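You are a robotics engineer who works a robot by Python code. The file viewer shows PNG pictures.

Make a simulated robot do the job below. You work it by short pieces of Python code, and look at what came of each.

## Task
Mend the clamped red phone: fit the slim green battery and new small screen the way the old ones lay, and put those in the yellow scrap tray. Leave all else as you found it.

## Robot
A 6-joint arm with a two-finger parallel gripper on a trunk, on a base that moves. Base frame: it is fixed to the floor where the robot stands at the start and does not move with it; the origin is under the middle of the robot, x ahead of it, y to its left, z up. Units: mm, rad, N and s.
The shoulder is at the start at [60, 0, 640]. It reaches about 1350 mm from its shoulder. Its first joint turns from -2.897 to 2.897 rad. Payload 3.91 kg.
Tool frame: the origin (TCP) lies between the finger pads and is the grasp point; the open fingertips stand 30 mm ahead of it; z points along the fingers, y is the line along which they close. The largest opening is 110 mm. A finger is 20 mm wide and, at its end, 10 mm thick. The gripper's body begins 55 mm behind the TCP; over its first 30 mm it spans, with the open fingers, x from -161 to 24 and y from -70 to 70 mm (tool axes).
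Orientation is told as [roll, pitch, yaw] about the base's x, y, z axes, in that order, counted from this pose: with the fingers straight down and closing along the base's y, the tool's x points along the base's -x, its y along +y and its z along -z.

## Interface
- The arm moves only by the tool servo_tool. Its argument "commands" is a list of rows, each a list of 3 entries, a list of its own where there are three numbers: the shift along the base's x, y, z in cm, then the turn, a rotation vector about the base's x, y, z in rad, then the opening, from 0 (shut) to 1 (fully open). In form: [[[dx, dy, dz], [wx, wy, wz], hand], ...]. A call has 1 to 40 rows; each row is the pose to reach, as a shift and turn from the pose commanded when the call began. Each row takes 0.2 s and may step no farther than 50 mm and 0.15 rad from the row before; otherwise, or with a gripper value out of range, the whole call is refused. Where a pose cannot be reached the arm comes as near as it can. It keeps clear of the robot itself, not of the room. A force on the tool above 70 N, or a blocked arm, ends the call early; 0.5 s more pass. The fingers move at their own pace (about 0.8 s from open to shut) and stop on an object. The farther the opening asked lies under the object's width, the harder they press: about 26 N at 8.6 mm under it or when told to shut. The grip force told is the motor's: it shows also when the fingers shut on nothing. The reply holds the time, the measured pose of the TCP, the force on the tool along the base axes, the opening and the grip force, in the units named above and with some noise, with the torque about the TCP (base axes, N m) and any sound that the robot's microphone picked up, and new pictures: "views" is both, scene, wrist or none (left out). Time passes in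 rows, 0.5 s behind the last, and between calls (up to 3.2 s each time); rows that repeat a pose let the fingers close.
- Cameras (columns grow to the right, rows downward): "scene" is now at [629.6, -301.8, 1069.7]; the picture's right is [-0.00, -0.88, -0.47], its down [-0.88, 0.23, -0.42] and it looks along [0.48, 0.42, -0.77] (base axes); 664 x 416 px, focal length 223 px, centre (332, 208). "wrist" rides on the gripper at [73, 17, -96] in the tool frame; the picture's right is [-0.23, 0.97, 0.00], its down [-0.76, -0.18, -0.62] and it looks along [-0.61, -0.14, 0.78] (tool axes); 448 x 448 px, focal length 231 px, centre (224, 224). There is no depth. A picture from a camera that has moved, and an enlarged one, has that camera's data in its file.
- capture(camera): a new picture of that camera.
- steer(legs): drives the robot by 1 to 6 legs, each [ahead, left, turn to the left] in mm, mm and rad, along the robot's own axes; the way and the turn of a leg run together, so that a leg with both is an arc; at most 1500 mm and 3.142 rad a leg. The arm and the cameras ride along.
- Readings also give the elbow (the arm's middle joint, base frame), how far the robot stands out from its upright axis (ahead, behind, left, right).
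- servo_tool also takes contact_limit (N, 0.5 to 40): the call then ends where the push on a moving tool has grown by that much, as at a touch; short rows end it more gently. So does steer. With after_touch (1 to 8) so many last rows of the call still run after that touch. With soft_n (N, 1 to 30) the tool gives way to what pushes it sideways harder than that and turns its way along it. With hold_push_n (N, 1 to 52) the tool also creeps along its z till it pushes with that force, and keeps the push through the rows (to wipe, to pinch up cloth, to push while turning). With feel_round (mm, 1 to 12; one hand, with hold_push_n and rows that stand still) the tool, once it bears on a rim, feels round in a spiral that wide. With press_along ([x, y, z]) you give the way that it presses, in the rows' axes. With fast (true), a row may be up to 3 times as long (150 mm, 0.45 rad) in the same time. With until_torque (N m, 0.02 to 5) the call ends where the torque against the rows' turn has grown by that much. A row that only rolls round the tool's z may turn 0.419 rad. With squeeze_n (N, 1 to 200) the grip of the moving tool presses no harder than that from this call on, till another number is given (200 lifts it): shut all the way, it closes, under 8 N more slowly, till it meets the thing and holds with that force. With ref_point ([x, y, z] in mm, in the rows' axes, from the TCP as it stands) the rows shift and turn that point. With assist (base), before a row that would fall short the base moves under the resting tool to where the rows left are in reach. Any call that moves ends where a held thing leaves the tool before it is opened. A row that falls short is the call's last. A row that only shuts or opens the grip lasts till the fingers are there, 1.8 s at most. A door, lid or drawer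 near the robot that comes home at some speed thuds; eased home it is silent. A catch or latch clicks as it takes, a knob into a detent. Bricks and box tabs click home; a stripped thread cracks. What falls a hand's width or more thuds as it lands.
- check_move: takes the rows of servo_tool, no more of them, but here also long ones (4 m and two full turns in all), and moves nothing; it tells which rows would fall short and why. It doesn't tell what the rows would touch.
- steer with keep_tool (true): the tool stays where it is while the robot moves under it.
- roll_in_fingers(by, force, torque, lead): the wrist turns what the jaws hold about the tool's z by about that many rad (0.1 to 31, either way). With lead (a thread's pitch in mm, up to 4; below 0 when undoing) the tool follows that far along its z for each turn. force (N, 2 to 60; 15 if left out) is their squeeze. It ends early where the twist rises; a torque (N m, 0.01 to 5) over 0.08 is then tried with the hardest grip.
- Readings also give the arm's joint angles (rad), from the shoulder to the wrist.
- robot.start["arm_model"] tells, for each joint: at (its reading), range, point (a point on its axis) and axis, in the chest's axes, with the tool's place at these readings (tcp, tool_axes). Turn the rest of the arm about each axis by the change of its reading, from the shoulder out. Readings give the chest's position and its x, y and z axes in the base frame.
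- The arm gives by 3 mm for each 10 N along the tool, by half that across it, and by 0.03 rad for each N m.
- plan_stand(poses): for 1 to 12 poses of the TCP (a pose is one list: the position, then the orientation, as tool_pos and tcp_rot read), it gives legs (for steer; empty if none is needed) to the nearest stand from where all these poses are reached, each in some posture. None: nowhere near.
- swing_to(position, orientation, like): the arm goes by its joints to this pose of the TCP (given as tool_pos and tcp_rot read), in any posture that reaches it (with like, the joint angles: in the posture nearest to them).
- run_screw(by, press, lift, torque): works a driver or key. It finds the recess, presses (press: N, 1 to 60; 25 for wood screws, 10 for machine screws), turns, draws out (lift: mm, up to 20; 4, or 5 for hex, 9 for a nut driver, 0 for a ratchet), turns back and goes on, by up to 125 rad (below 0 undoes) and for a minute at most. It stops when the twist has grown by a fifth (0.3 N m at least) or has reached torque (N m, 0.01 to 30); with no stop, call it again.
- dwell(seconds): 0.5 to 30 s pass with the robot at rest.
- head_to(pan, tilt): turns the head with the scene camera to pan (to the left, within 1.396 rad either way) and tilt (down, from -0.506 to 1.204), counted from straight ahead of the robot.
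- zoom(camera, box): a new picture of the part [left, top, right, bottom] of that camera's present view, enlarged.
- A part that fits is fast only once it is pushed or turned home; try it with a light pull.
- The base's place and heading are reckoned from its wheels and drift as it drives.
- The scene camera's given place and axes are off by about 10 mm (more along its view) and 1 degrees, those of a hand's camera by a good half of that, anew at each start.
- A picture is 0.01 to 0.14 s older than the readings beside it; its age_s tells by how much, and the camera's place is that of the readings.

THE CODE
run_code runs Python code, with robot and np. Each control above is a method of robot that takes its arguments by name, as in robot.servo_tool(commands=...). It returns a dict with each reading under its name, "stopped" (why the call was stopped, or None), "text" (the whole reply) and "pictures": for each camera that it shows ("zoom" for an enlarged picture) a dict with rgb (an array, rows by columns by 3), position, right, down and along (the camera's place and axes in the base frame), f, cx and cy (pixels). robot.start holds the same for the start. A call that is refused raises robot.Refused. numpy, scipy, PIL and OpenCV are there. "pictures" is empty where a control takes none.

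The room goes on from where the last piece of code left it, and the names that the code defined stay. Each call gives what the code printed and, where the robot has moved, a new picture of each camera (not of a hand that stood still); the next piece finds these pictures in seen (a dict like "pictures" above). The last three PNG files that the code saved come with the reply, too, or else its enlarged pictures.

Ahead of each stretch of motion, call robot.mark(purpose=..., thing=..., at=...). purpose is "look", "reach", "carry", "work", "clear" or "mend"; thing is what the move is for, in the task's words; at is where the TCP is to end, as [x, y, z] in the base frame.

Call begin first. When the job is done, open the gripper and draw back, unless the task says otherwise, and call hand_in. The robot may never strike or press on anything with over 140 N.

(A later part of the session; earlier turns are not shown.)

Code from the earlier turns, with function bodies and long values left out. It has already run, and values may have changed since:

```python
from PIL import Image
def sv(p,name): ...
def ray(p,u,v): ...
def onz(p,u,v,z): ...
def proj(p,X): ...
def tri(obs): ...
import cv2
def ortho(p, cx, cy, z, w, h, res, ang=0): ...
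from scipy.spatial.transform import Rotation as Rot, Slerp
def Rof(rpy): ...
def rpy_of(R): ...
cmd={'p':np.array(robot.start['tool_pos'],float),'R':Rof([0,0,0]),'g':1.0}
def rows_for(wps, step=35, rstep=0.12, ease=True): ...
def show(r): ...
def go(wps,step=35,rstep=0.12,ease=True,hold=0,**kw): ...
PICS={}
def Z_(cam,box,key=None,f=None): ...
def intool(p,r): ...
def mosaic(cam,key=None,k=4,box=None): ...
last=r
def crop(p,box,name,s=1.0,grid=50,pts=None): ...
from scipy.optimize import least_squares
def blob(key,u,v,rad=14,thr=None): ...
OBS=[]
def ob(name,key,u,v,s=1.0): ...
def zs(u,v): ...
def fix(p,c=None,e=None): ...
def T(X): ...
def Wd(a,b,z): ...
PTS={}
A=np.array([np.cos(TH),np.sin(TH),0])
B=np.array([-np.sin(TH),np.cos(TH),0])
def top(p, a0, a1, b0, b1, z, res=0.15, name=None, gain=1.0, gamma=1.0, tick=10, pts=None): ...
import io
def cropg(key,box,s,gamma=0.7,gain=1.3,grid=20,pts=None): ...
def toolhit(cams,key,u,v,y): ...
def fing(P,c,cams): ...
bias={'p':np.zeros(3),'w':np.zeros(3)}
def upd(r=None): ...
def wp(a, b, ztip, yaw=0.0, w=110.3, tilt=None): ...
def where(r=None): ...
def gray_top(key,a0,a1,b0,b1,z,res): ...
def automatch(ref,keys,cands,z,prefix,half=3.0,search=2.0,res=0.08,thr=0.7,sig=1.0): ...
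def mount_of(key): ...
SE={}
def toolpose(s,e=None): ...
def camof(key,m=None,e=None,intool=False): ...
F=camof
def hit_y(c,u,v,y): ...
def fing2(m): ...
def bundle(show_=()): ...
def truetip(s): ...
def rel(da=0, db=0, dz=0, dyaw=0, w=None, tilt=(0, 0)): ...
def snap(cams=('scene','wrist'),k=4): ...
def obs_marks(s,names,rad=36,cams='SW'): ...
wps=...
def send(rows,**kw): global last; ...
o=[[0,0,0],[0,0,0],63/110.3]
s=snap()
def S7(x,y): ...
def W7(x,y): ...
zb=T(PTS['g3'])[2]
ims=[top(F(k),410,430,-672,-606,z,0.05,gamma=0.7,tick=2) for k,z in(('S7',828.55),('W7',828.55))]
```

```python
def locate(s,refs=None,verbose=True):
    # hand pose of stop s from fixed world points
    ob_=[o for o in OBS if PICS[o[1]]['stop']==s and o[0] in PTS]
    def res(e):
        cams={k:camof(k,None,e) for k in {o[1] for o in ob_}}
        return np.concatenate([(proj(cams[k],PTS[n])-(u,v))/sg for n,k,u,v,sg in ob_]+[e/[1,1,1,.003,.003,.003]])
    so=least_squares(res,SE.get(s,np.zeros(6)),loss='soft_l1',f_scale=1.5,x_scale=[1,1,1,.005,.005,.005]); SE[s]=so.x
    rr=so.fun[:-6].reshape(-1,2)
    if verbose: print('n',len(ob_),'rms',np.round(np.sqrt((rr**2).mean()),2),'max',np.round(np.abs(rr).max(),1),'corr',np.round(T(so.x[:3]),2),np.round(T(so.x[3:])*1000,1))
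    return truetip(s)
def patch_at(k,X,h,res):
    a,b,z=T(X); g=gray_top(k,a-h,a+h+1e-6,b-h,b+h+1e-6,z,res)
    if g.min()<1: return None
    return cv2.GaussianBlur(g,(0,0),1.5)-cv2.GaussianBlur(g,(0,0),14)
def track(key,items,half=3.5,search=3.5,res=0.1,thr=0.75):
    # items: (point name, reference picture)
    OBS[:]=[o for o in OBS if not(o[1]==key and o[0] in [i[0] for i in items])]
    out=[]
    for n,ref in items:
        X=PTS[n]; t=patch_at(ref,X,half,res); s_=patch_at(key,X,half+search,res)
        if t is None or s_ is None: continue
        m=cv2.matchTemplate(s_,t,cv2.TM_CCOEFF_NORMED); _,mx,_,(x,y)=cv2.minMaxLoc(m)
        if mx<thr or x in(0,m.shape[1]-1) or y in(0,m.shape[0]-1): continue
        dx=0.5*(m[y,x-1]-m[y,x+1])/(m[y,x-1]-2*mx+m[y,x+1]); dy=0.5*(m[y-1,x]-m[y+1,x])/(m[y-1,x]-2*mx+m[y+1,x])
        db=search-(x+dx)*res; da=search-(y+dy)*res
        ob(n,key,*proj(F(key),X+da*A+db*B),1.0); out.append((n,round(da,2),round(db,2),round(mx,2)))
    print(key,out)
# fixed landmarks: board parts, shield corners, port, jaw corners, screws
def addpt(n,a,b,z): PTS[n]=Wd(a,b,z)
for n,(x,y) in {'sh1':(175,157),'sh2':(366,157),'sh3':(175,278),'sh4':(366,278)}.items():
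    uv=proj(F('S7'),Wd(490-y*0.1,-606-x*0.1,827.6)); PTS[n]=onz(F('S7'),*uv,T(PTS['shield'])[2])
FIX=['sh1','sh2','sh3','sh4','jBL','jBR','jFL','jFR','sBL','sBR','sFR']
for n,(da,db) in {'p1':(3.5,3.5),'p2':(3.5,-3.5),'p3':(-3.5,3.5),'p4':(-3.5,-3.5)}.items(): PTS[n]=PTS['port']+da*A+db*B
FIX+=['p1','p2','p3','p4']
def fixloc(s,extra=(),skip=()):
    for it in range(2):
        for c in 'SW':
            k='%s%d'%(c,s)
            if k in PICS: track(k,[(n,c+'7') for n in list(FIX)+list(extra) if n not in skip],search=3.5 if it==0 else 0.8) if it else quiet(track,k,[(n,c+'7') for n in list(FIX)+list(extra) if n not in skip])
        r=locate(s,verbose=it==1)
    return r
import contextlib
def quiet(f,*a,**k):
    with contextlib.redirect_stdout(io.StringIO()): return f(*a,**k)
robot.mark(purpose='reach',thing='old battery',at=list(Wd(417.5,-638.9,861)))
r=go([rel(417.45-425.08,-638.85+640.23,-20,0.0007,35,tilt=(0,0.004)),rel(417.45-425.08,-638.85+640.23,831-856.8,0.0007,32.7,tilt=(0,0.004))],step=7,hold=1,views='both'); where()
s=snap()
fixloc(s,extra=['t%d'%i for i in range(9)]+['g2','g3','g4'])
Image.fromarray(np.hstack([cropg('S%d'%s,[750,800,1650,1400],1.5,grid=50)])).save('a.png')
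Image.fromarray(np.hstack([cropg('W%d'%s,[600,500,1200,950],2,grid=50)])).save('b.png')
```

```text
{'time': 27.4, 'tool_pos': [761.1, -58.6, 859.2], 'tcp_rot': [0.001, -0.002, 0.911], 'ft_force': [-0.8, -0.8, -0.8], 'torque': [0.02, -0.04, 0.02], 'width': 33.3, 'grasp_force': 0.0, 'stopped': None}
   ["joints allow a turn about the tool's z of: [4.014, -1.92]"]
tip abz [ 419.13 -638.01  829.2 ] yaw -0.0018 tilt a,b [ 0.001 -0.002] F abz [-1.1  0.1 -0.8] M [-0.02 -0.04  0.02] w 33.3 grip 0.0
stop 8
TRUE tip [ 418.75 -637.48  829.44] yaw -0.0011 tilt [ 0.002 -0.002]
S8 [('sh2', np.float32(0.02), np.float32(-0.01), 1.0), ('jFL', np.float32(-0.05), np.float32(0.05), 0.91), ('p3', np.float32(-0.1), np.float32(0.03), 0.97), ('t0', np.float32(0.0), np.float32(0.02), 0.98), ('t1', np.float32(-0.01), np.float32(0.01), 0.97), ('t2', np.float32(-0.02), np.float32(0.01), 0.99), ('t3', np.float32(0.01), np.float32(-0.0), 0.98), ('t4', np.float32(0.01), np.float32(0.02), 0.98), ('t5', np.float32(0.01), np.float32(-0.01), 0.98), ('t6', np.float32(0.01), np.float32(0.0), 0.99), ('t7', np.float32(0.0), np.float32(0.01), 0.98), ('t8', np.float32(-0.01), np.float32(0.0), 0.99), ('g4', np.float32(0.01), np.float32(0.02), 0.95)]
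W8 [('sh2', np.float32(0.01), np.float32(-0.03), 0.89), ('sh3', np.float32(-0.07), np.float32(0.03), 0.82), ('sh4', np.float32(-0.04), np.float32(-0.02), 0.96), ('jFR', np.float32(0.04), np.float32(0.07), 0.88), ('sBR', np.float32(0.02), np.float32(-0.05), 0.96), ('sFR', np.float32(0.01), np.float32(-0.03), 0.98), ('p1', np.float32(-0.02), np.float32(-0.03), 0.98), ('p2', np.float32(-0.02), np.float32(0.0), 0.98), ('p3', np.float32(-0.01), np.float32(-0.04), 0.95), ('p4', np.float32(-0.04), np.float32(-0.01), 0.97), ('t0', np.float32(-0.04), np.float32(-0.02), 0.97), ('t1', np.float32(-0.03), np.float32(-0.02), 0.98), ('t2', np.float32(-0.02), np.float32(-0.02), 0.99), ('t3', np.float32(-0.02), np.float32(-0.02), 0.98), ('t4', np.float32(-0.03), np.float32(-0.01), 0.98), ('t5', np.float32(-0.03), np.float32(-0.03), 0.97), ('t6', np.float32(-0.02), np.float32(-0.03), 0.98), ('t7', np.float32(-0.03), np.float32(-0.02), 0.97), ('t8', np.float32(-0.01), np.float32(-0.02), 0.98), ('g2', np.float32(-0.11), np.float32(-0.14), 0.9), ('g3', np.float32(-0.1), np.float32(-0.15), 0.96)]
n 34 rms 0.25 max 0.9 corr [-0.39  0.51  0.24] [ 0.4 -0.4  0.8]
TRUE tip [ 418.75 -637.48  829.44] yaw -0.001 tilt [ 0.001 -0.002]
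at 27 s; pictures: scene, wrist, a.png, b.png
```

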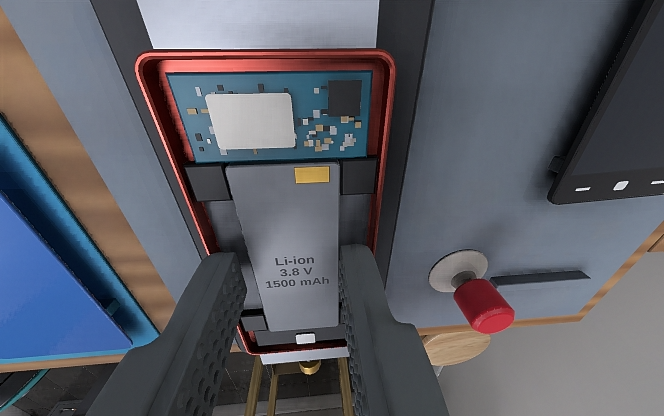

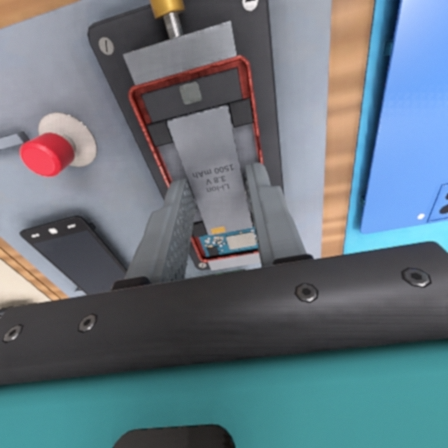

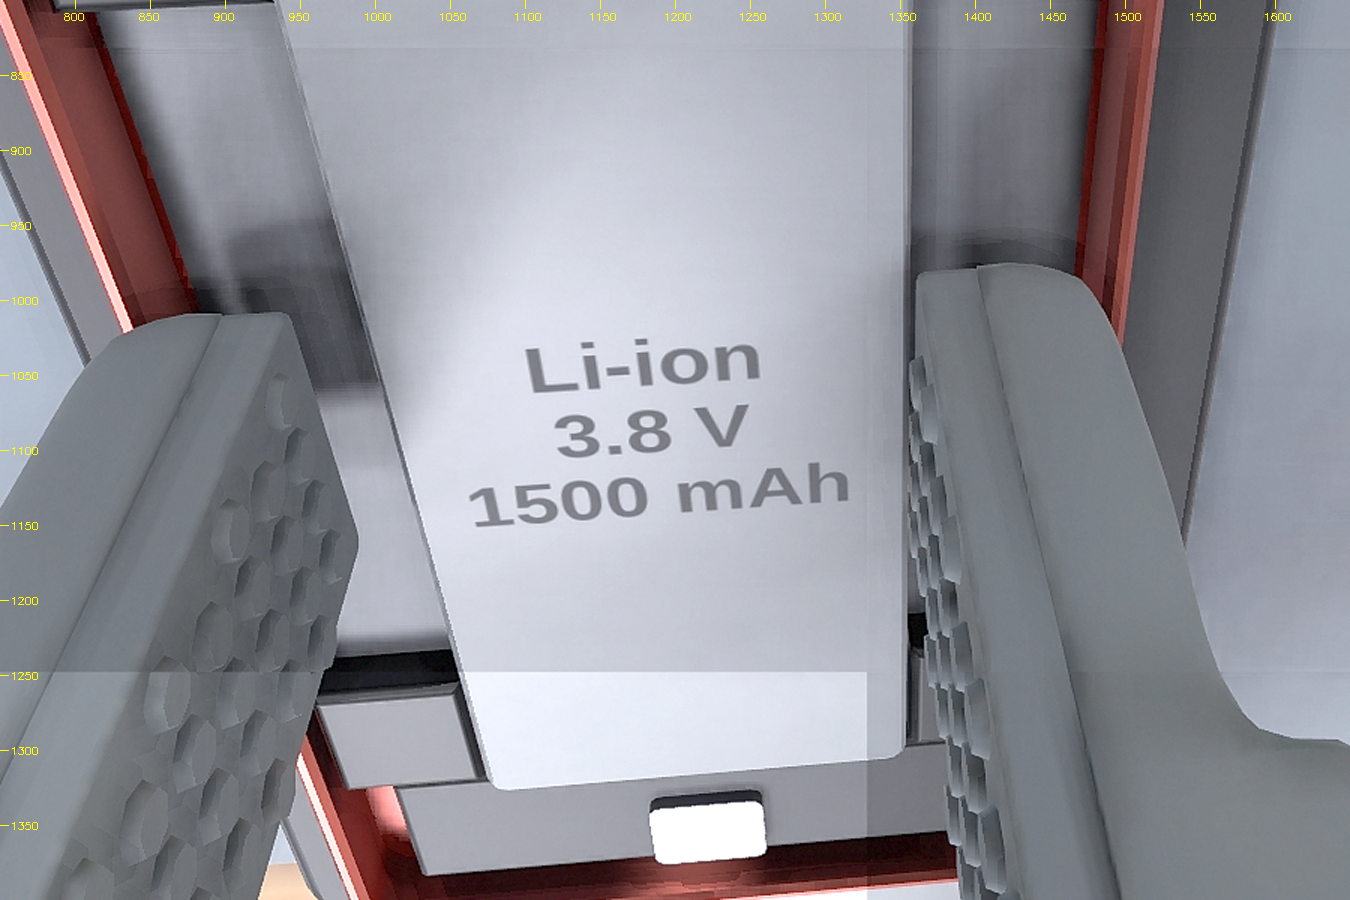

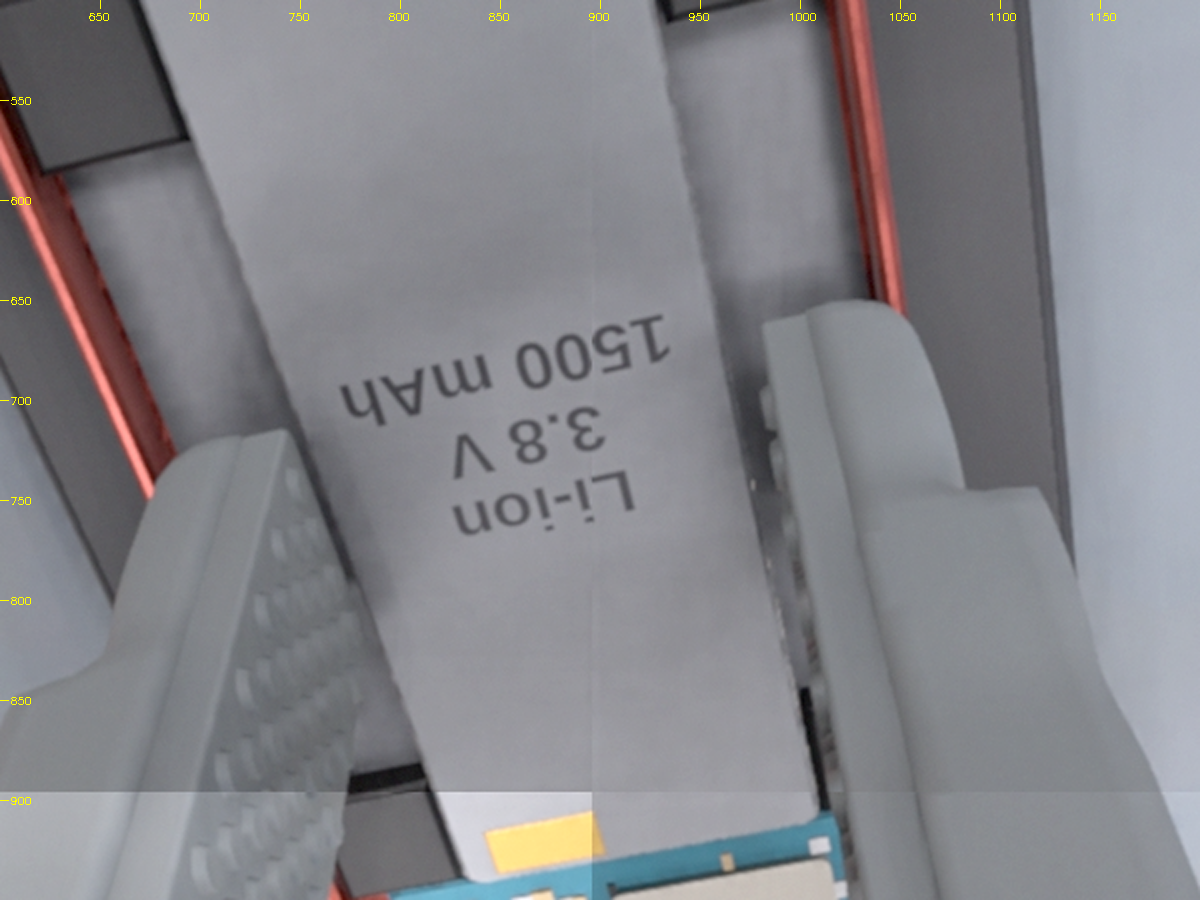

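```python
def track(key,items,half=3.5,search=3.5,res=0.1,thr=0.75,verbose=False):
    OBS[:]=[o for o in OBS if not(o[1]==key and o[0] in [i[0] for i in items])]
    out=[]
    for n,ref in items:
        X=PTS[n]; t=patch_at(ref,X,half,res); s_=patch_at(key,X,half+search,res)
        if t is None or s_ is None: continue
        m=cv2.matchTemplate(s_,t,cv2.TM_CCOEFF_NORMED); _,mx,_,(x,y)=cv2.minMaxLoc(m)
        if mx<thr or x in(0,m.shape[1]-1) or y in(0,m.shape[0]-1): continue
        dx=0.5*(m[y,x-1]-m[y,x+1])/(m[y,x-1]-2*mx+m[y,x+1]); dy=0.5*(m[y-1,x]-m[y+1,x])/(m[y-1,x]-2*mx+m[y+1,x])
        db=float(search-(x+dx)*res); da=float(search-(y+dy)*res)
        ob(n,key,*proj(F(key),X+da*A+db*B),1.0); out.append((n,round(da,2),round(db,2),round(mx,2)))
    if verbose: print(key,out)
    return out
def fixloc(s,extra=(),skip=()):
    for it in range(2):
        for c in 'SW':
            k='%s%d'%(c,s)
            if k in PICS: o=track(k,[(n,c+'7') for n in list(FIX)+list(extra) if n not in skip],search=3.5 if it==0 else 0.8)
            if it and k in PICS: print(k,[q[0] for q in o])
        r=locate(s) if it else quiet(locate,s)
    return r
robot.mark(purpose='reach',thing='old battery',at=list(Wd(417.5,-638.9,854)))
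rows=rows_for([rel(-1.0,-1.37,0.2)],ease=False); rows+=[rows[-1]]
rows+=[[list(np.array(rows[0][0])+[0,0,-0.14*i]),[0,0,0],cmd['g']] for i in range(1,5)]
r=send(rows,contact_limit=3,views='both'); where()
s=snap(); TX=['t%d'%i for i in range(9)]+['g4']
fixloc(s,extra=TX)
Image.fromarray(np.hstack([cropg('S%d'%s,[750,800,1650,1400],1.5,grid=50)])).save('a.png')
```

```text
{'time': 28.9, 'tool_pos': [760.9, -60.4, 858.4], 'tcp_rot': [0.003, -0.004, 0.911], 'ft_force': [-0.1, -0.1, -0.3], 'torque': [0.02, 0.01, 0.01], 'width': 33.3, 'grasp_force': 0.1, 'stopped': "stopped in row 5: the force on the tool changed by as much as was asked; the commanded pose now lies on the row's line, as far along as the tool got"}
   ["joints allow a turn about the tool's z of: [4.014, -1.92]", "stopped in row 5: the force on the tool changed by as much as was asked; the commanded pose now lies on the row's line, as far along as the tool got"]
tip abz [ 417.64 -638.89  828.4 ] yaw -0.0018 tilt a,b [ 0.003 -0.004] F abz [-0.1  0.  -0.3] M [ 0.02 -0.01  0.01] w 33.3 grip 0.1
stop 9
S9 ['jFL', 'p3', 't0', 't1', 't2', 't3', 't4', 't5', 't6', 't7', 't8', 'g4']
W9 ['sh2', 'sh3', 'sh4', 'jFR', 'sBR', 'sFR', 'p1', 'p2', 'p3', 'p4', 't0', 't1', 't2', 't3', 't4', 't5', 't6', 't7', 't8']
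n 31 rms 0.35 max 2.2 corr [ 0.33 -0.03 -0.15] [-0.6  1.5  0.9]
TRUE tip [ 417.93 -638.93  828.25] yaw -0.0009 tilt [ 0.002 -0.003]
at 29 s; pictures: scene, wrist, a.png
```

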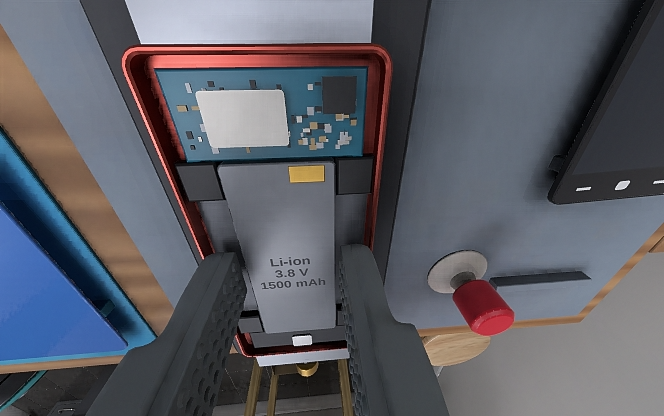

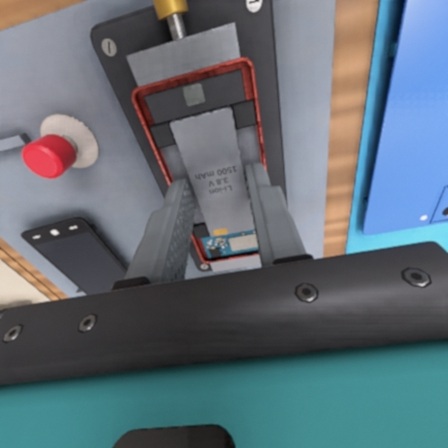

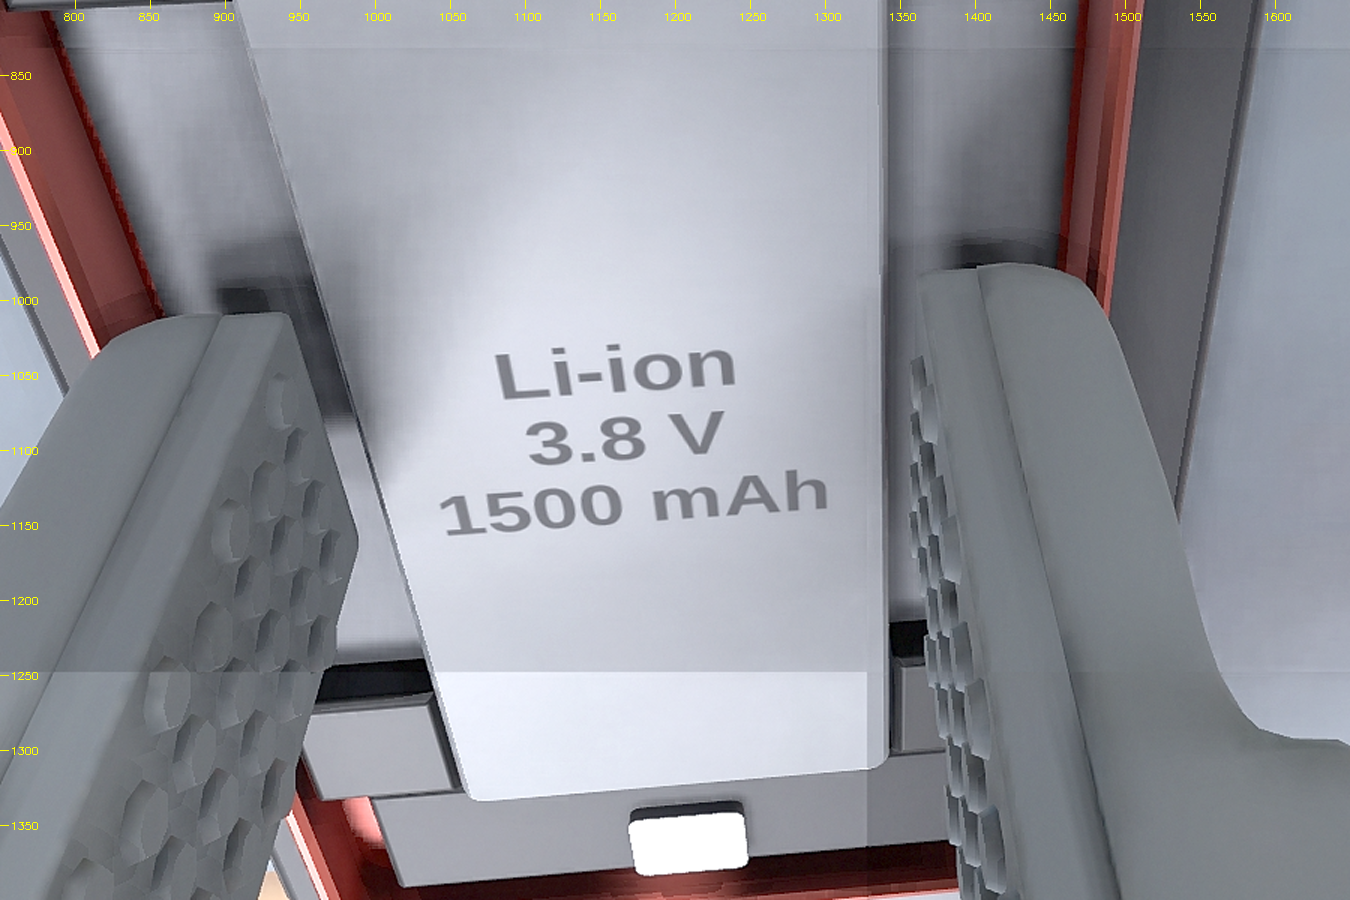

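```python
def plane_view(c,o,ex,ey,w,h,res,gamma=0.7,gain=1.3):
    n,m=int(h/res),int(w/res); jj,ii=np.meshgrid(np.arange(m)+.5,np.arange(n)+.5)
    X=np.array(o,float)+(jj*res)[...,None]*np.array(ex,float)+(ii*res)[...,None]*np.array(ey,float)
    uv=proj(c,X).astype('float32')
    im=cv2.remap(np.asarray(c['rgb']).astype('uint8'),uv[...,0]-0.5,uv[...,1]-0.5,cv2.INTER_CUBIC)
    return (np.clip(gain*(im/255.)**gamma,0,1)*255).astype('uint8')
ims=[]
for key,x in(('S9',-9.7),('W9',9.7)):
    im=plane_view(camof(key,intool=True),[x,32,10],[0,-1,0],[0,0,1],64,24,0.045)
    for y in range(-30,32,2):
        u=int((32-y)/0.045); cv2.line(im,(u,im.shape[0]-10),(u,im.shape[0]),(255,255,0),1); cv2.putText(im,str(y),(u-10,im.shape[0]-14),0,0.35,(255,255,0),1)
    for z in range(12,34,2):
        v=int((z-10)/0.045); cv2.line(im,(0,v),(10,v),(255,255,0),1); cv2.putText(im,str(z),(12,v+4),0,0.35,(255,255,0),1)
    ims.append(im)
Image.fromarray(np.vstack(ims)).save('a.png')
p=Z_('scene',[170,110,280,179],'S9z'); PICS['S9z'].update(stop=9,mount='H2')
p=Z_('scene',[320,160,430,229],'S9y'); PICS['S9y'].update(stop=9,mount='H2')
Image.fromarray(np.hstack([top(F('S9z'),445,465,-626,-607,828.3,0.03,gamma=0.7,tick=1),top(F('S9y'),437,457,-671,-652,828.3,0.03,gamma=0.7,tick=1)])).save('b.png')
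print(T(F('S9')['position']))
```

```text
[ 477.662 -649.425  886.264]
at 29 s; pictures: a.png, b.png
```

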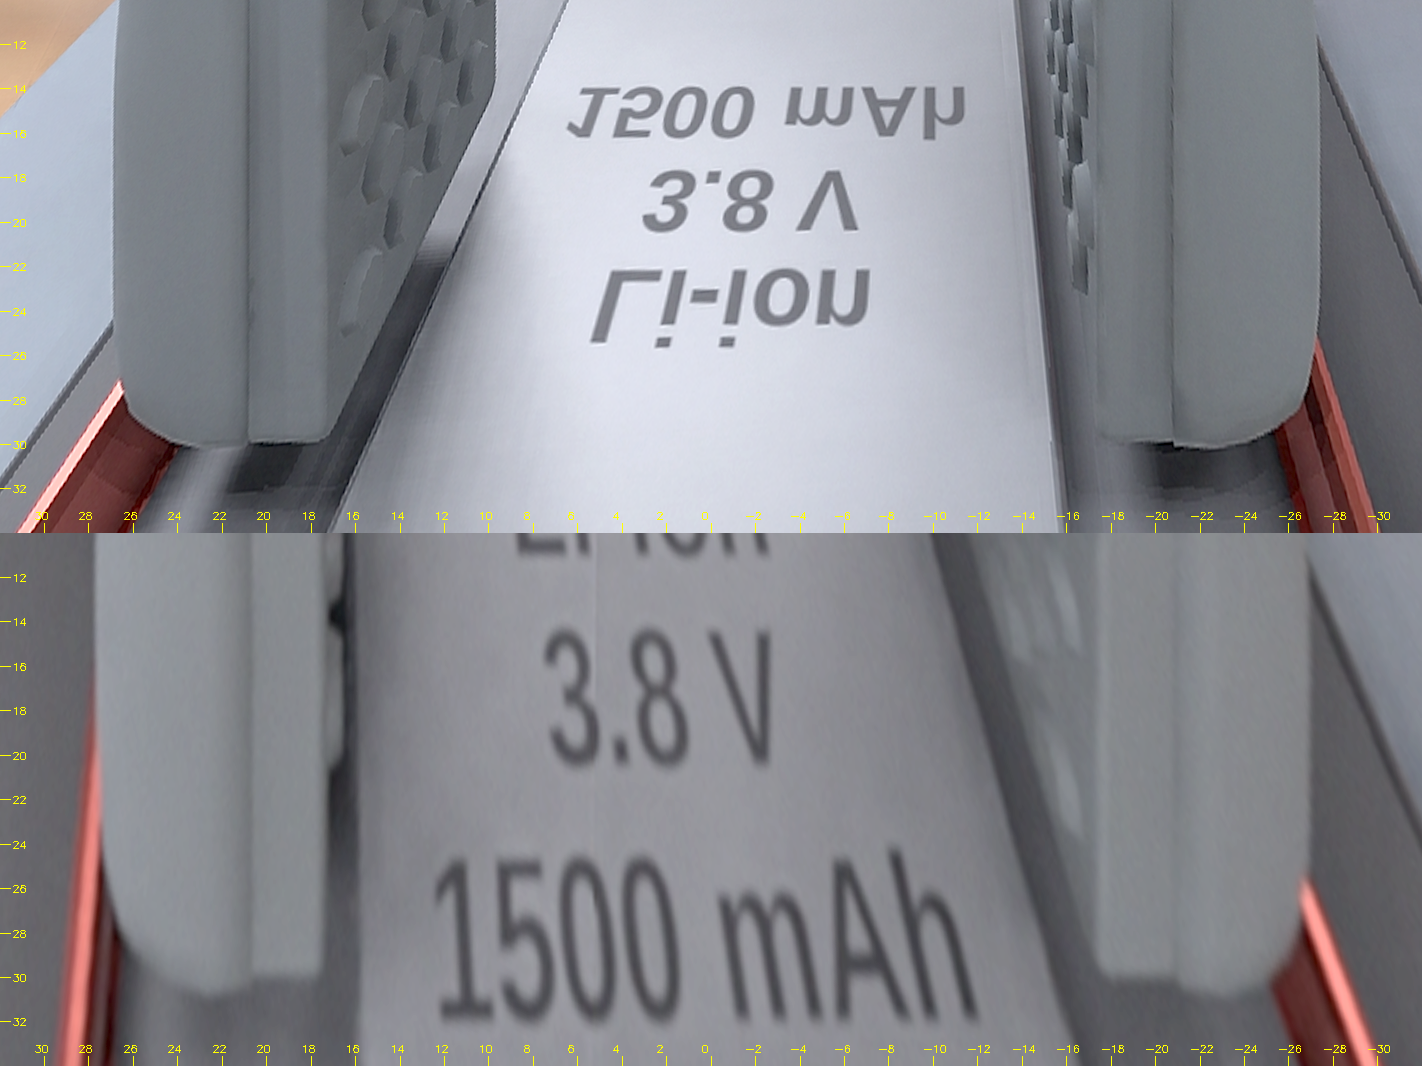

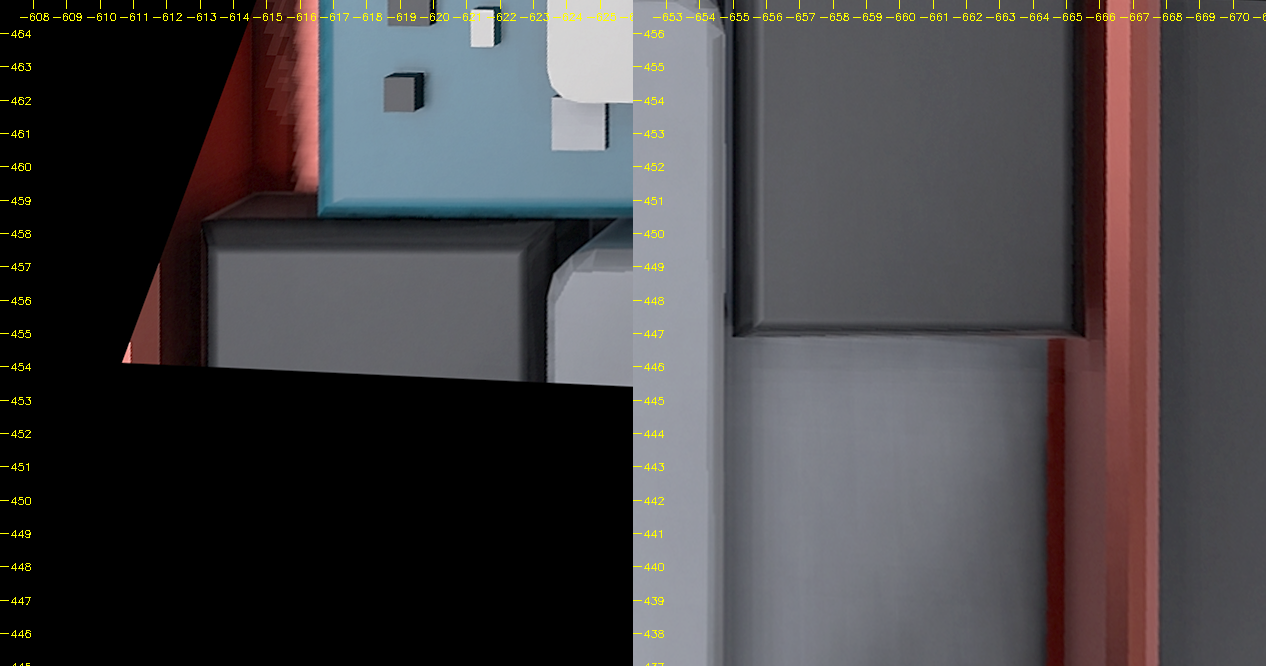

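```python
robot.mark(purpose='reach',thing='old battery',at=list(Wd(417.8,-638.9,856.5)))
def row(da=0,db=0,dz=0,w=None,rv=(0,0,0)): return [list(map(float,Wd(da,db,dz)/10)),list(map(float,rv)),cmd['g'] if w is None else float(np.clip(w/110.3,0,1))]
rows=[row(0,0.05,0.4,28.7),row(0,0.05,0.4,28.7),row(0,0.05,-1.8,28.7),row(0,0.05,-1.8,28.7),row(0,0.05,-1.8,33.6),row(0,0.05,-1.8,33.6),row(0,0.05,-1.8,33.6)]
r=send(rows,views='both'); where()
s=snap(); fixloc(s,extra=TX)
Image.fromarray(np.hstack([cropg('S%d'%s,[750,800,1650,1400],1.5,grid=50)])).save('a.png')
```

```text
{'time': 31.1, 'tool_pos': [762.0, -60.2, 855.5], 'tcp_rot': [-0.005, -0.001, 0.911], 'ft_force': [-0.7, 0.0, 0.0], 'torque': [0.03, 0.0, 0.01], 'width': 33.6, 'grasp_force': 0.1, 'stopped': None}
   ['mean force: [0.42, 0.06, 0.95]', "joints allow a turn about the tool's z of: [4.014, -1.92]"]
tip abz [ 418.38 -639.88  825.5 ] yaw -0.0018 tilt a,b [-0.005 -0.001] F abz [-0.4  0.6  0. ] M [ 0.02 -0.02  0.01] w 33.6 grip 0.1
stop 10
S10 ['jFL', 't0', 't1', 't2', 't3', 't4', 't5', 't6', 't7', 't8', 'g4']
W10 ['sh2', 'sh4', 'jFR', 'sBR', 'sFR', 'p1', 'p2', 'p3', 'p4', 't0', 't1', 't2', 't3', 't4', 't5', 't6', 't7', 't8']
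n 29 rms 1.18 max 2.8 corr [-0.43  0.48  0.91] [ 1.9  1.9 -3.1]
TRUE tip [ 417.89 -639.34  826.41] yaw -0.0049 tilt [-0.003  0.001]
at 31 s; pictures: scene, wrist, a.png
```

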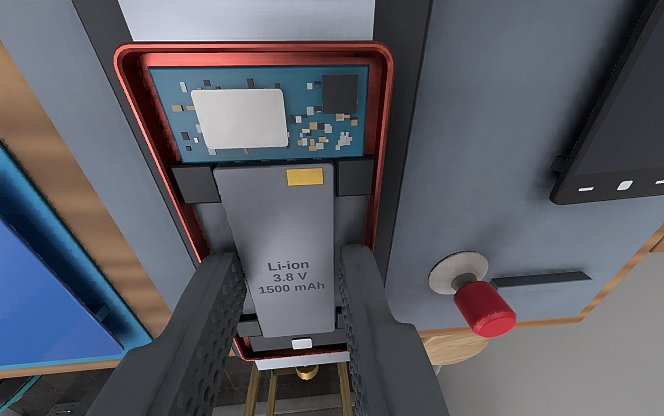

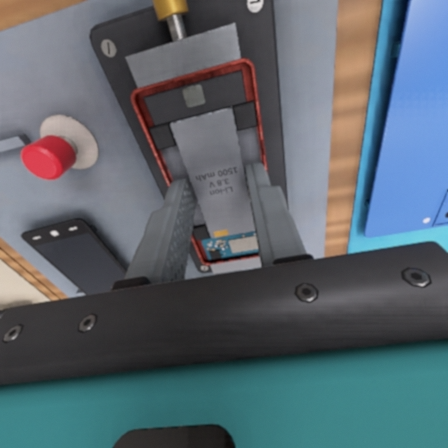

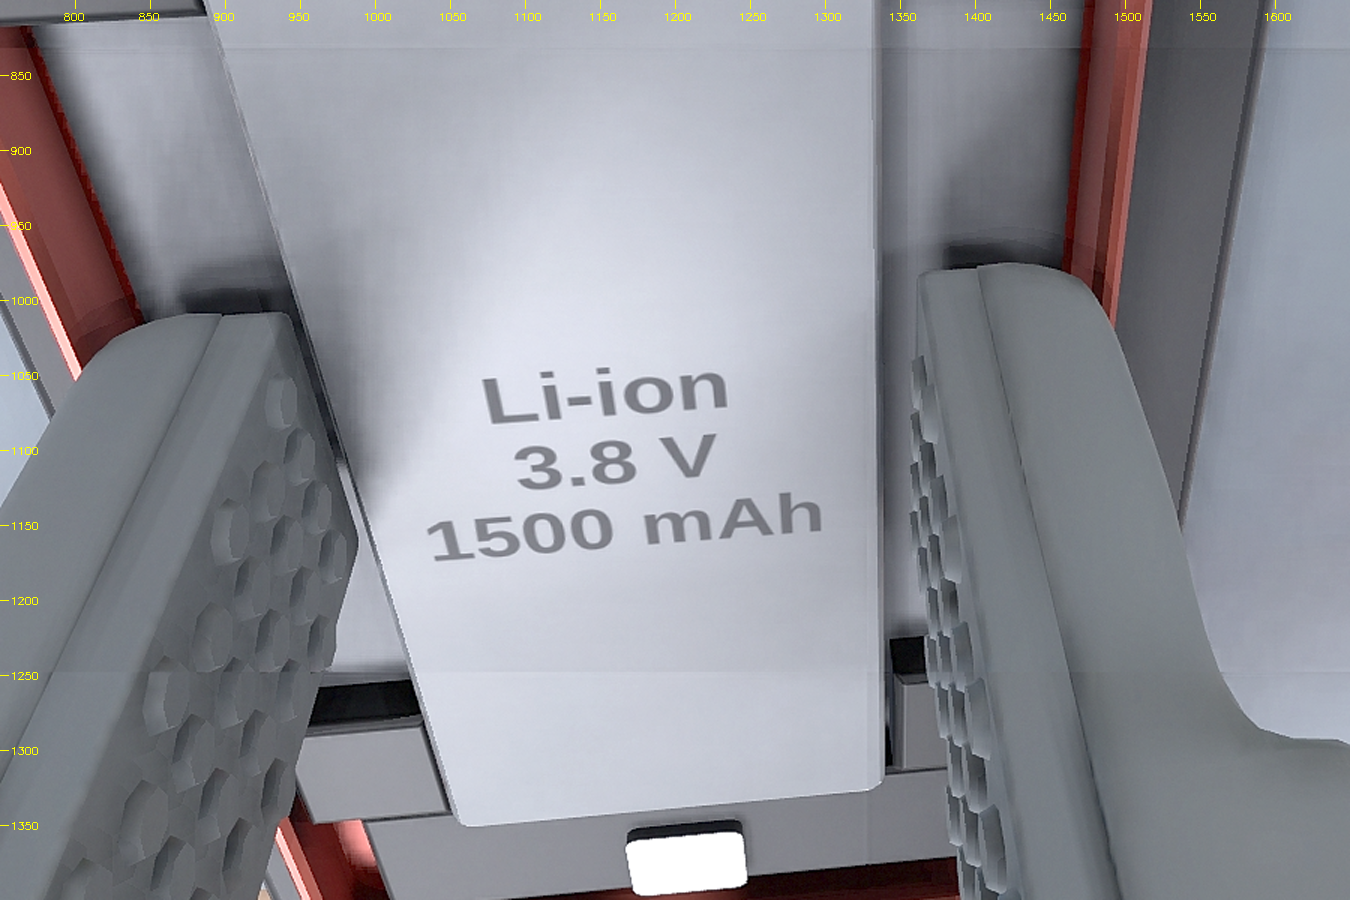

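```python
robot.mark(purpose='reach',thing='old battery',at=list(Wd(417.8,-638.9,854.2)))
r=send([row(0,0.2,-1.1),row(0,0.3,-2.2),row(0,0.3,-2.2,0),row(0,0.3,-2.2,0),row(0,0.3,-2.2,0)],squeeze_n=22,views='none'); where()
if 30<r['width']<33 and abs(r['ft_force'][2])<6:
    robot.mark(purpose='work',thing='old battery',at=list(Wd(417.8,-638.9,868)))
    r=go([rel(0,0,14,0)],step=1.75,ease=False,contact_limit=25,views='both'); where()
```

```text
{'time': 32.9, 'tool_pos': [761.1, -60.8, 854.1], 'tcp_rot': [-0.004, -0.001, 0.91], 'ft_force': [-1.3, 1.2, 1.2], 'torque': [0.02, -0.05, -0.01], 'width': 31.2, 'grasp_force': 20.4, 'stopped': None}
   ['mean force: [0.29, 0.08, 0.44]', "joints allow a turn about the tool's z of: [4.014, -1.92]"]
tip abz [ 417.36 -639.5   824.1 ] yaw -0.0028 tilt a,b [-0.004 -0.001] F abz [0.2 1.8 1.2] M [-0.03 -0.05 -0.01] w 31.2 grip 20.4
{'time': 34.8, 'tool_pos': [760.5, -60.7, 868.1], 'tcp_rot': [-0.004, -0.001, 0.91], 'ft_force': [-0.4, -0.3, -0.4], 'torque': [-0.04, 0.0, 0.0], 'width': 31.2, 'grasp_force': 19.9, 'stopped': None}
   ["joints allow a turn about the tool's z of: [4.014, -1.92]"]
tip abz [ 417.07 -638.97  838.1 ] yaw -0.0028 tilt a,b [-0.004 -0.001] F abz [-0.5  0.1 -0.4] M [-0.02  0.03  0.  ] w 31.2 grip 19.9
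at 35 s; pictures: scene, wrist
```

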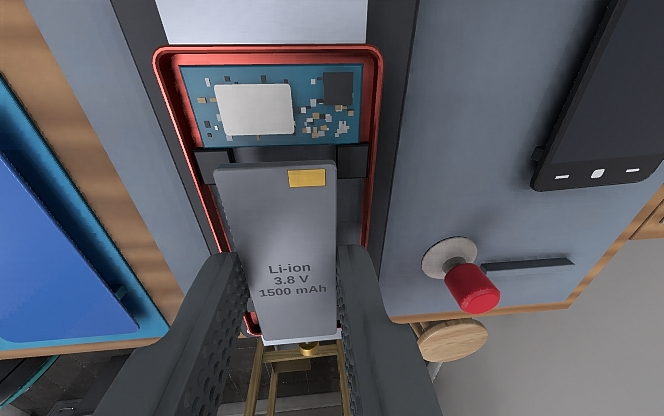

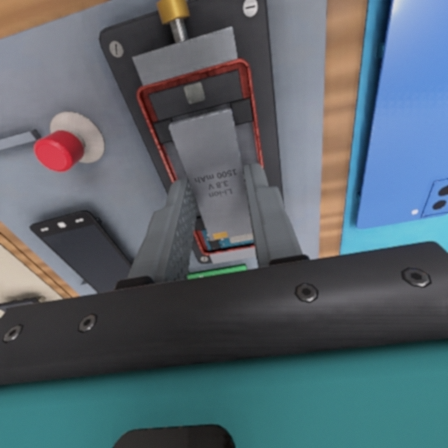

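```python
s=snap(); tip,yw,tl=fixloc(s)
def sync(s):
    p,R=toolpose(s); bias['p']=p-cmd['p']; bias['w']=Rot.from_matrix(R@cmd['R'].T).as_rotvec(); print('bias',np.round(T(bias['p']),2),np.round(T(bias['w']),4))
sync(s)
robot.mark(purpose='carry',thing='old battery',at=list(Wd(668,-640,866)))
r=go([wp(435,-639,852,0,0),wp(520,-639,862,0,0),wp(645,-640,854,0,0),wp(668,-640,836,0,0)],step=28,views='both'); where()
s=snap()
ims=[top(F(k%s),585,760,-720,-580,822.5,0.2,gamma=0.8,tick=10) for k in('S%d','W%d')]
Image.fromarray(np.hstack(ims)).save('a.png')
```

```text
stop 11
S11 ['sh2', 'jFL']
W11 ['sh2', 'jFR', 'sBR', 'sFR', 'p1', 'p2', 'p3', 'p4']
n 10 rms 0.23 max 0.5 corr [ 0.05  0.92 -0.02] [0.4 0.6 1.5]
TRUE tip [ 417.1  -638.03  838.08] yaw -0.0013 tilt [-0.004 -0.   ]
bias [0.77 1.99 1.26] [-0.002 -0.001  0.001]
{'time': 38.3, 'tool_pos': [915.9, 134.7, 866.1], 'tcp_rot': [0.005, 0.003, 0.913], 'ft_force': [0.1, -0.6, -0.7], 'torque': [0.0, -0.01, -0.02], 'width': 31.2, 'grasp_force': 20.8, 'stopped': None}
   ["joints allow a turn about the tool's z of: [3.665, -2.094]"]
tip abz [ 666.59 -642.16  836.1 ] yaw 0.0002 tilt a,b [0.005 0.003] F abz [-0.4 -0.4 -0.7] M [-0.01 -0.01 -0.02] w 31.2 grip 20.8
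stop 12
at 38 s; pictures: scene, wrist, a.png
```

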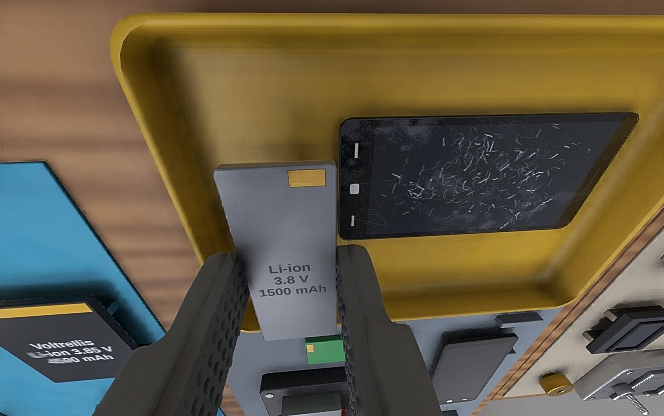

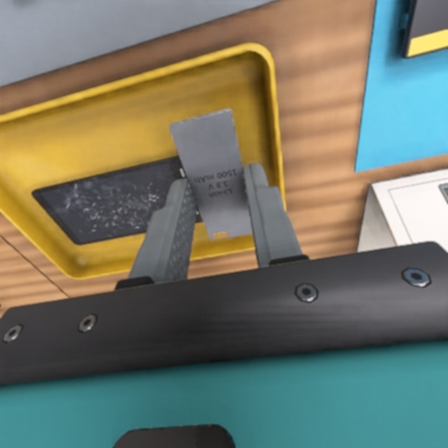

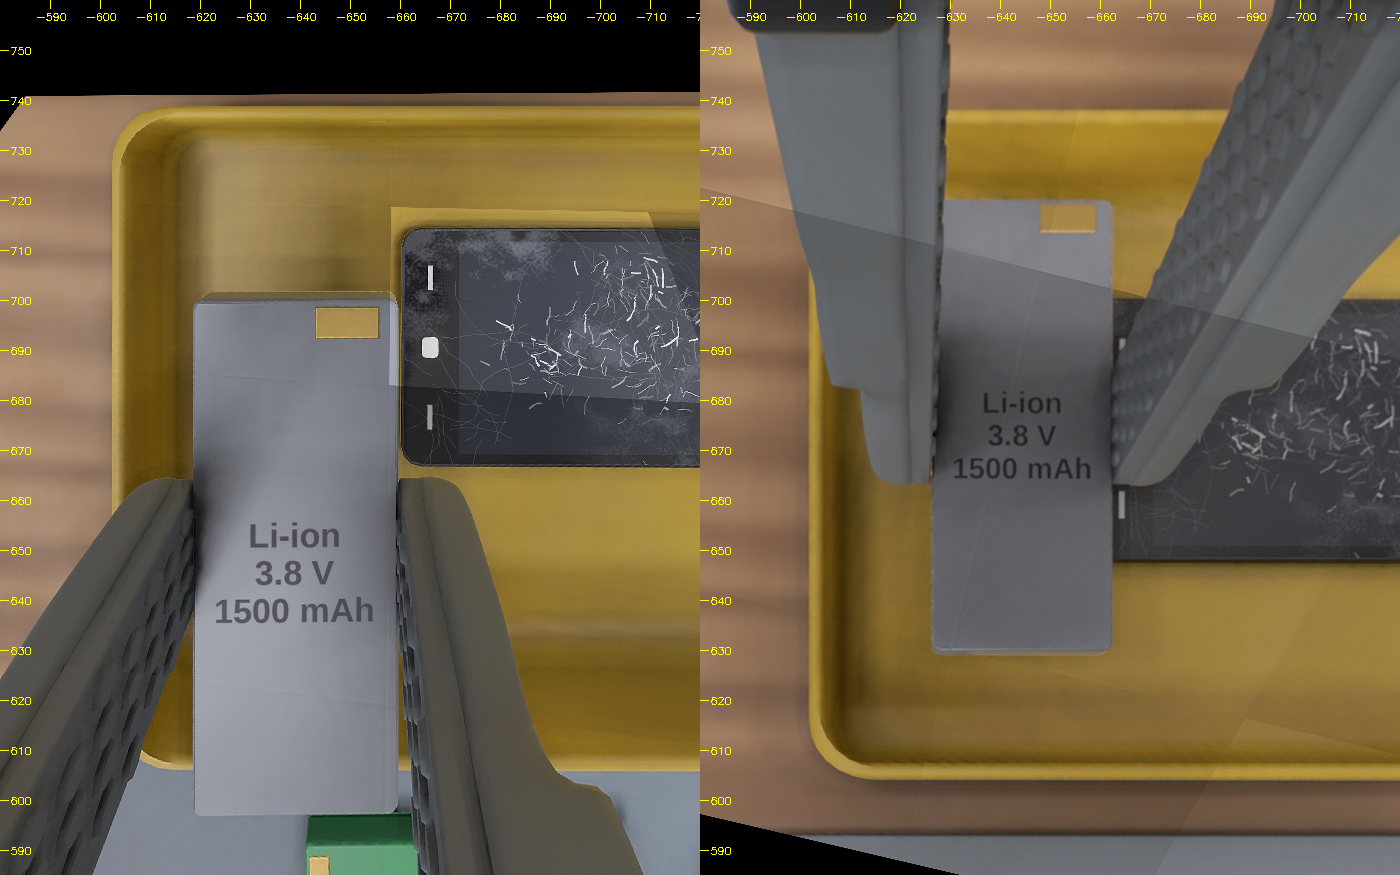

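```python
robot.mark(purpose='carry',thing='old battery',at=list(Wd(667,-634.6,834)))
rows=[row(0,4,-3),row(0,7.5,-7),row(0,7.5,-12),row(0,7.5,-17),row(0,7.5,-22),row(0,7.5,-26)]+[row(0,7.5,-26-1.5*i) for i in range(1,8)]
r=send(rows,contact_limit=3,views='both'); where()
```

```text
{'time': 40.9, 'tool_pos': [910.0, 142.6, 836.1], 'tcp_rot': [0.005, 0.003, 0.913], 'ft_force': [0.7, 0.6, -0.1], 'torque': [0.04, 0.0, -0.02], 'width': 31.2, 'grasp_force': 20.3, 'stopped': "stopped in row 11: the force on the tool changed by as much as was asked; the commanded pose now lies on the row's line, as far along as the tool got"}
   ["joints allow a turn about the tool's z of: [3.665, -2.269]", "stopped in row 11: the force on the tool changed by as much as was asked; the commanded pose now lies on the row's line, as far along as the tool got"]
tip abz [ 669.23 -632.66  806.1 ] yaw 0.0002 tilt a,b [0.005 0.003] F abz [ 0.9 -0.2 -0.1] M [ 0.02 -0.03 -0.02] w 31.2 grip 20.3
at 41 s; pictures: scene, wrist
```

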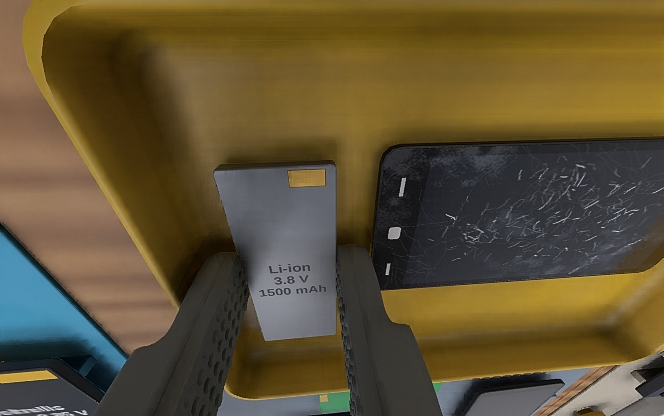

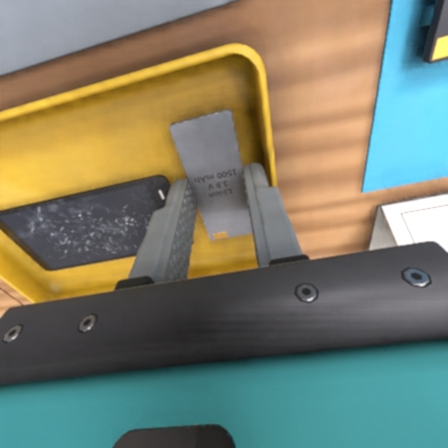

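```python
robot.mark(purpose='clear',thing='old battery',at=list(Wd(667,-634.6,868)))
r=send([row(0,0,0,34.2),row(0,0,0.3,34.2),row(0,0,5,34.2),row(0,0,16,34.2),row(-2,-2,31,34.2)],views='none'); where()
robot.mark(purpose='reach',thing='green battery',at=list(Wd(545.5,-678,850)))
wps=[wp(620,-660,850,0.2,42),wp(555,-676,846,1.35,42),wp(545.5,-677.8,820,np.pi/2+0.009,42)]
rows=rows_for(wps,step=22,rstep=0.13); print(robot.check_move(commands=rows)['text'])
r=send(rows,views='both'); where()
s=snap()
ims=[top(F(k%s),505,585,-735,-620,807.0,0.15,gamma=0.8,tick=5) for k in('S%d','W%d')]
Image.fromarray(np.hstack(ims)).save('a.png')
```

```text
{'time': 42.4, 'tool_pos': [909.6, 139.2, 867.3], 'tcp_rot': [0.006, 0.004, 0.913], 'ft_force': [-0.2, -0.3, 0.7], 'torque': [-0.01, -0.01, 0.03], 'width': 34.3, 'grasp_force': 0.0, 'stopped': None}
   ["joints allow a turn about the tool's z of: [3.665, -2.269]"]
tip abz [ 666.26 -634.39  837.3 ] yaw 0.0002 tilt a,b [0.006 0.004] F abz [-0.4 -0.   0.7] M [-0.01  0.    0.03] w 34.3 grip 0.0
every row is in reach
{'time': 46.0, 'tool_pos': [870.7, 15.9, 849.2], 'tcp_rot': [0.0, -0.004, 2.496], 'ft_force': [-0.2, -0.1, 0.7], 'torque': [0.0, -0.02, -0.02], 'width': 41.9, 'grasp_force': 0.0, 'stopped': None}
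   ["joints allow a turn about the tool's z of: [5.411, -0.524]"]
tip abz [ 545.04 -679.08  819.2 ] yaw 1.5832 tilt a,b [0.004 0.   ] F abz [-0.2  0.1  0.7] M [-0.02 -0.01 -0.02] w 41.9 grip 0.0
stop 13
at 46 s; pictures: scene, wrist, a.png
```

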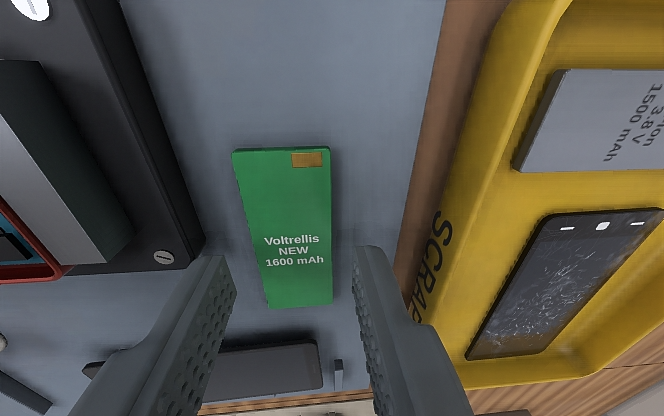

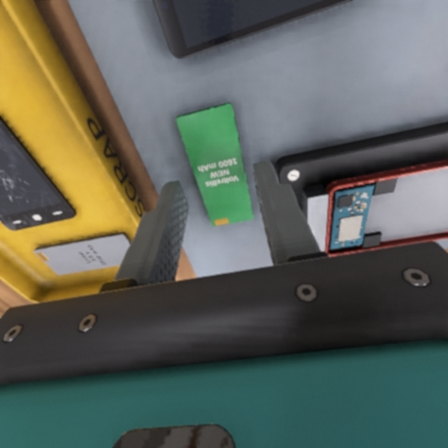

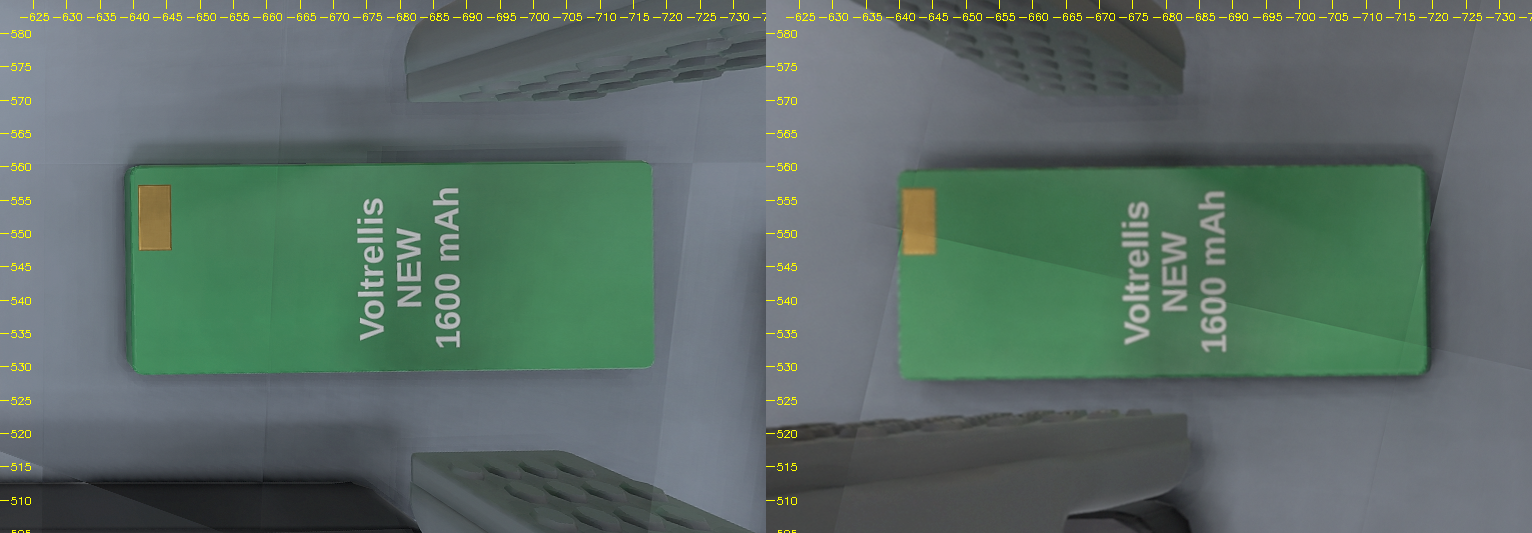

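```python
def stereo(s,ab,z,half=3.5,search=3.5,res=0.08,k1=None,k2=None):
    k1=k1 or 'S%d'%s;k2=k2 or 'W%d'%s; out=[]
    for a,b in ab:
        zz_=z;X=Wd(a,b,z)
        for it in range(2):
            t=patch_at(k1,X,half,res); s_=patch_at(k2,X,half+search,res)
            if t is None or s_ is None: X=None;break
            m=cv2.matchTemplate(s_,t,cv2.TM_CCOEFF_NORMED); _,mx,_,(x,y)=cv2.minMaxLoc(m)
            if x in(0,m.shape[1]-1) or y in(0,m.shape[0]-1): X=None;break
            dx=0.5*(m[y,x-1]-m[y,x+1])/(m[y,x-1]-2*mx+m[y,x+1]); dy=0.5*(m[y-1,x]-m[y+1,x])/(m[y-1,x]-2*mx+m[y+1,x])
            db=float(search-(x+dx)*res); da=float(search-(y+dy)*res)
            X,e=tri([(F(k1),*proj(F(k1),X)),(F(k2),*proj(F(k2),X+da*A+db*B))])
        if X is not None: print(np.round(T(X),2),round(mx,2),round(e[0],2)); out.append(T(X))
    return np.array(out)
P=stereo(13,[(540,-676),(550,-676),(538,-686),(552,-686),(548,-645),(557,-645)],807)
zb=P[:,2].mean()
ims=[top(F(k%13),520,570,-725,-632,zb,0.1,gamma=0.8,tick=5) for k in('S%d','W%d')]
Image.fromarray(np.vstack(ims)).save('a.png')
Image.fromarray(cropg('W13',[1250,600,1792,1080],2.2,gamma=0.9,gain=1.1,grid=0)).save('b.png')
where()
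```

```text
[ 539.4  -675.88  807.01] 0.96 0.31
[ 549.44 -675.85  807.02] 0.96 0.29
[ 537.38 -685.97  806.92] 0.96 0.31
[ 551.45 -685.91  806.95] 0.96 0.28
[ 547.27 -644.92  806.83] 0.77 0.36
tip abz [ 545.04 -679.08  819.2 ] yaw 1.5832 tilt a,b [0.004 0.   ] F abz [-0.2  0.1  0.7] M [-0.02 -0.01 -0.02] w 41.9 grip 0.0
at 46 s; pictures: a.png, b.png
```

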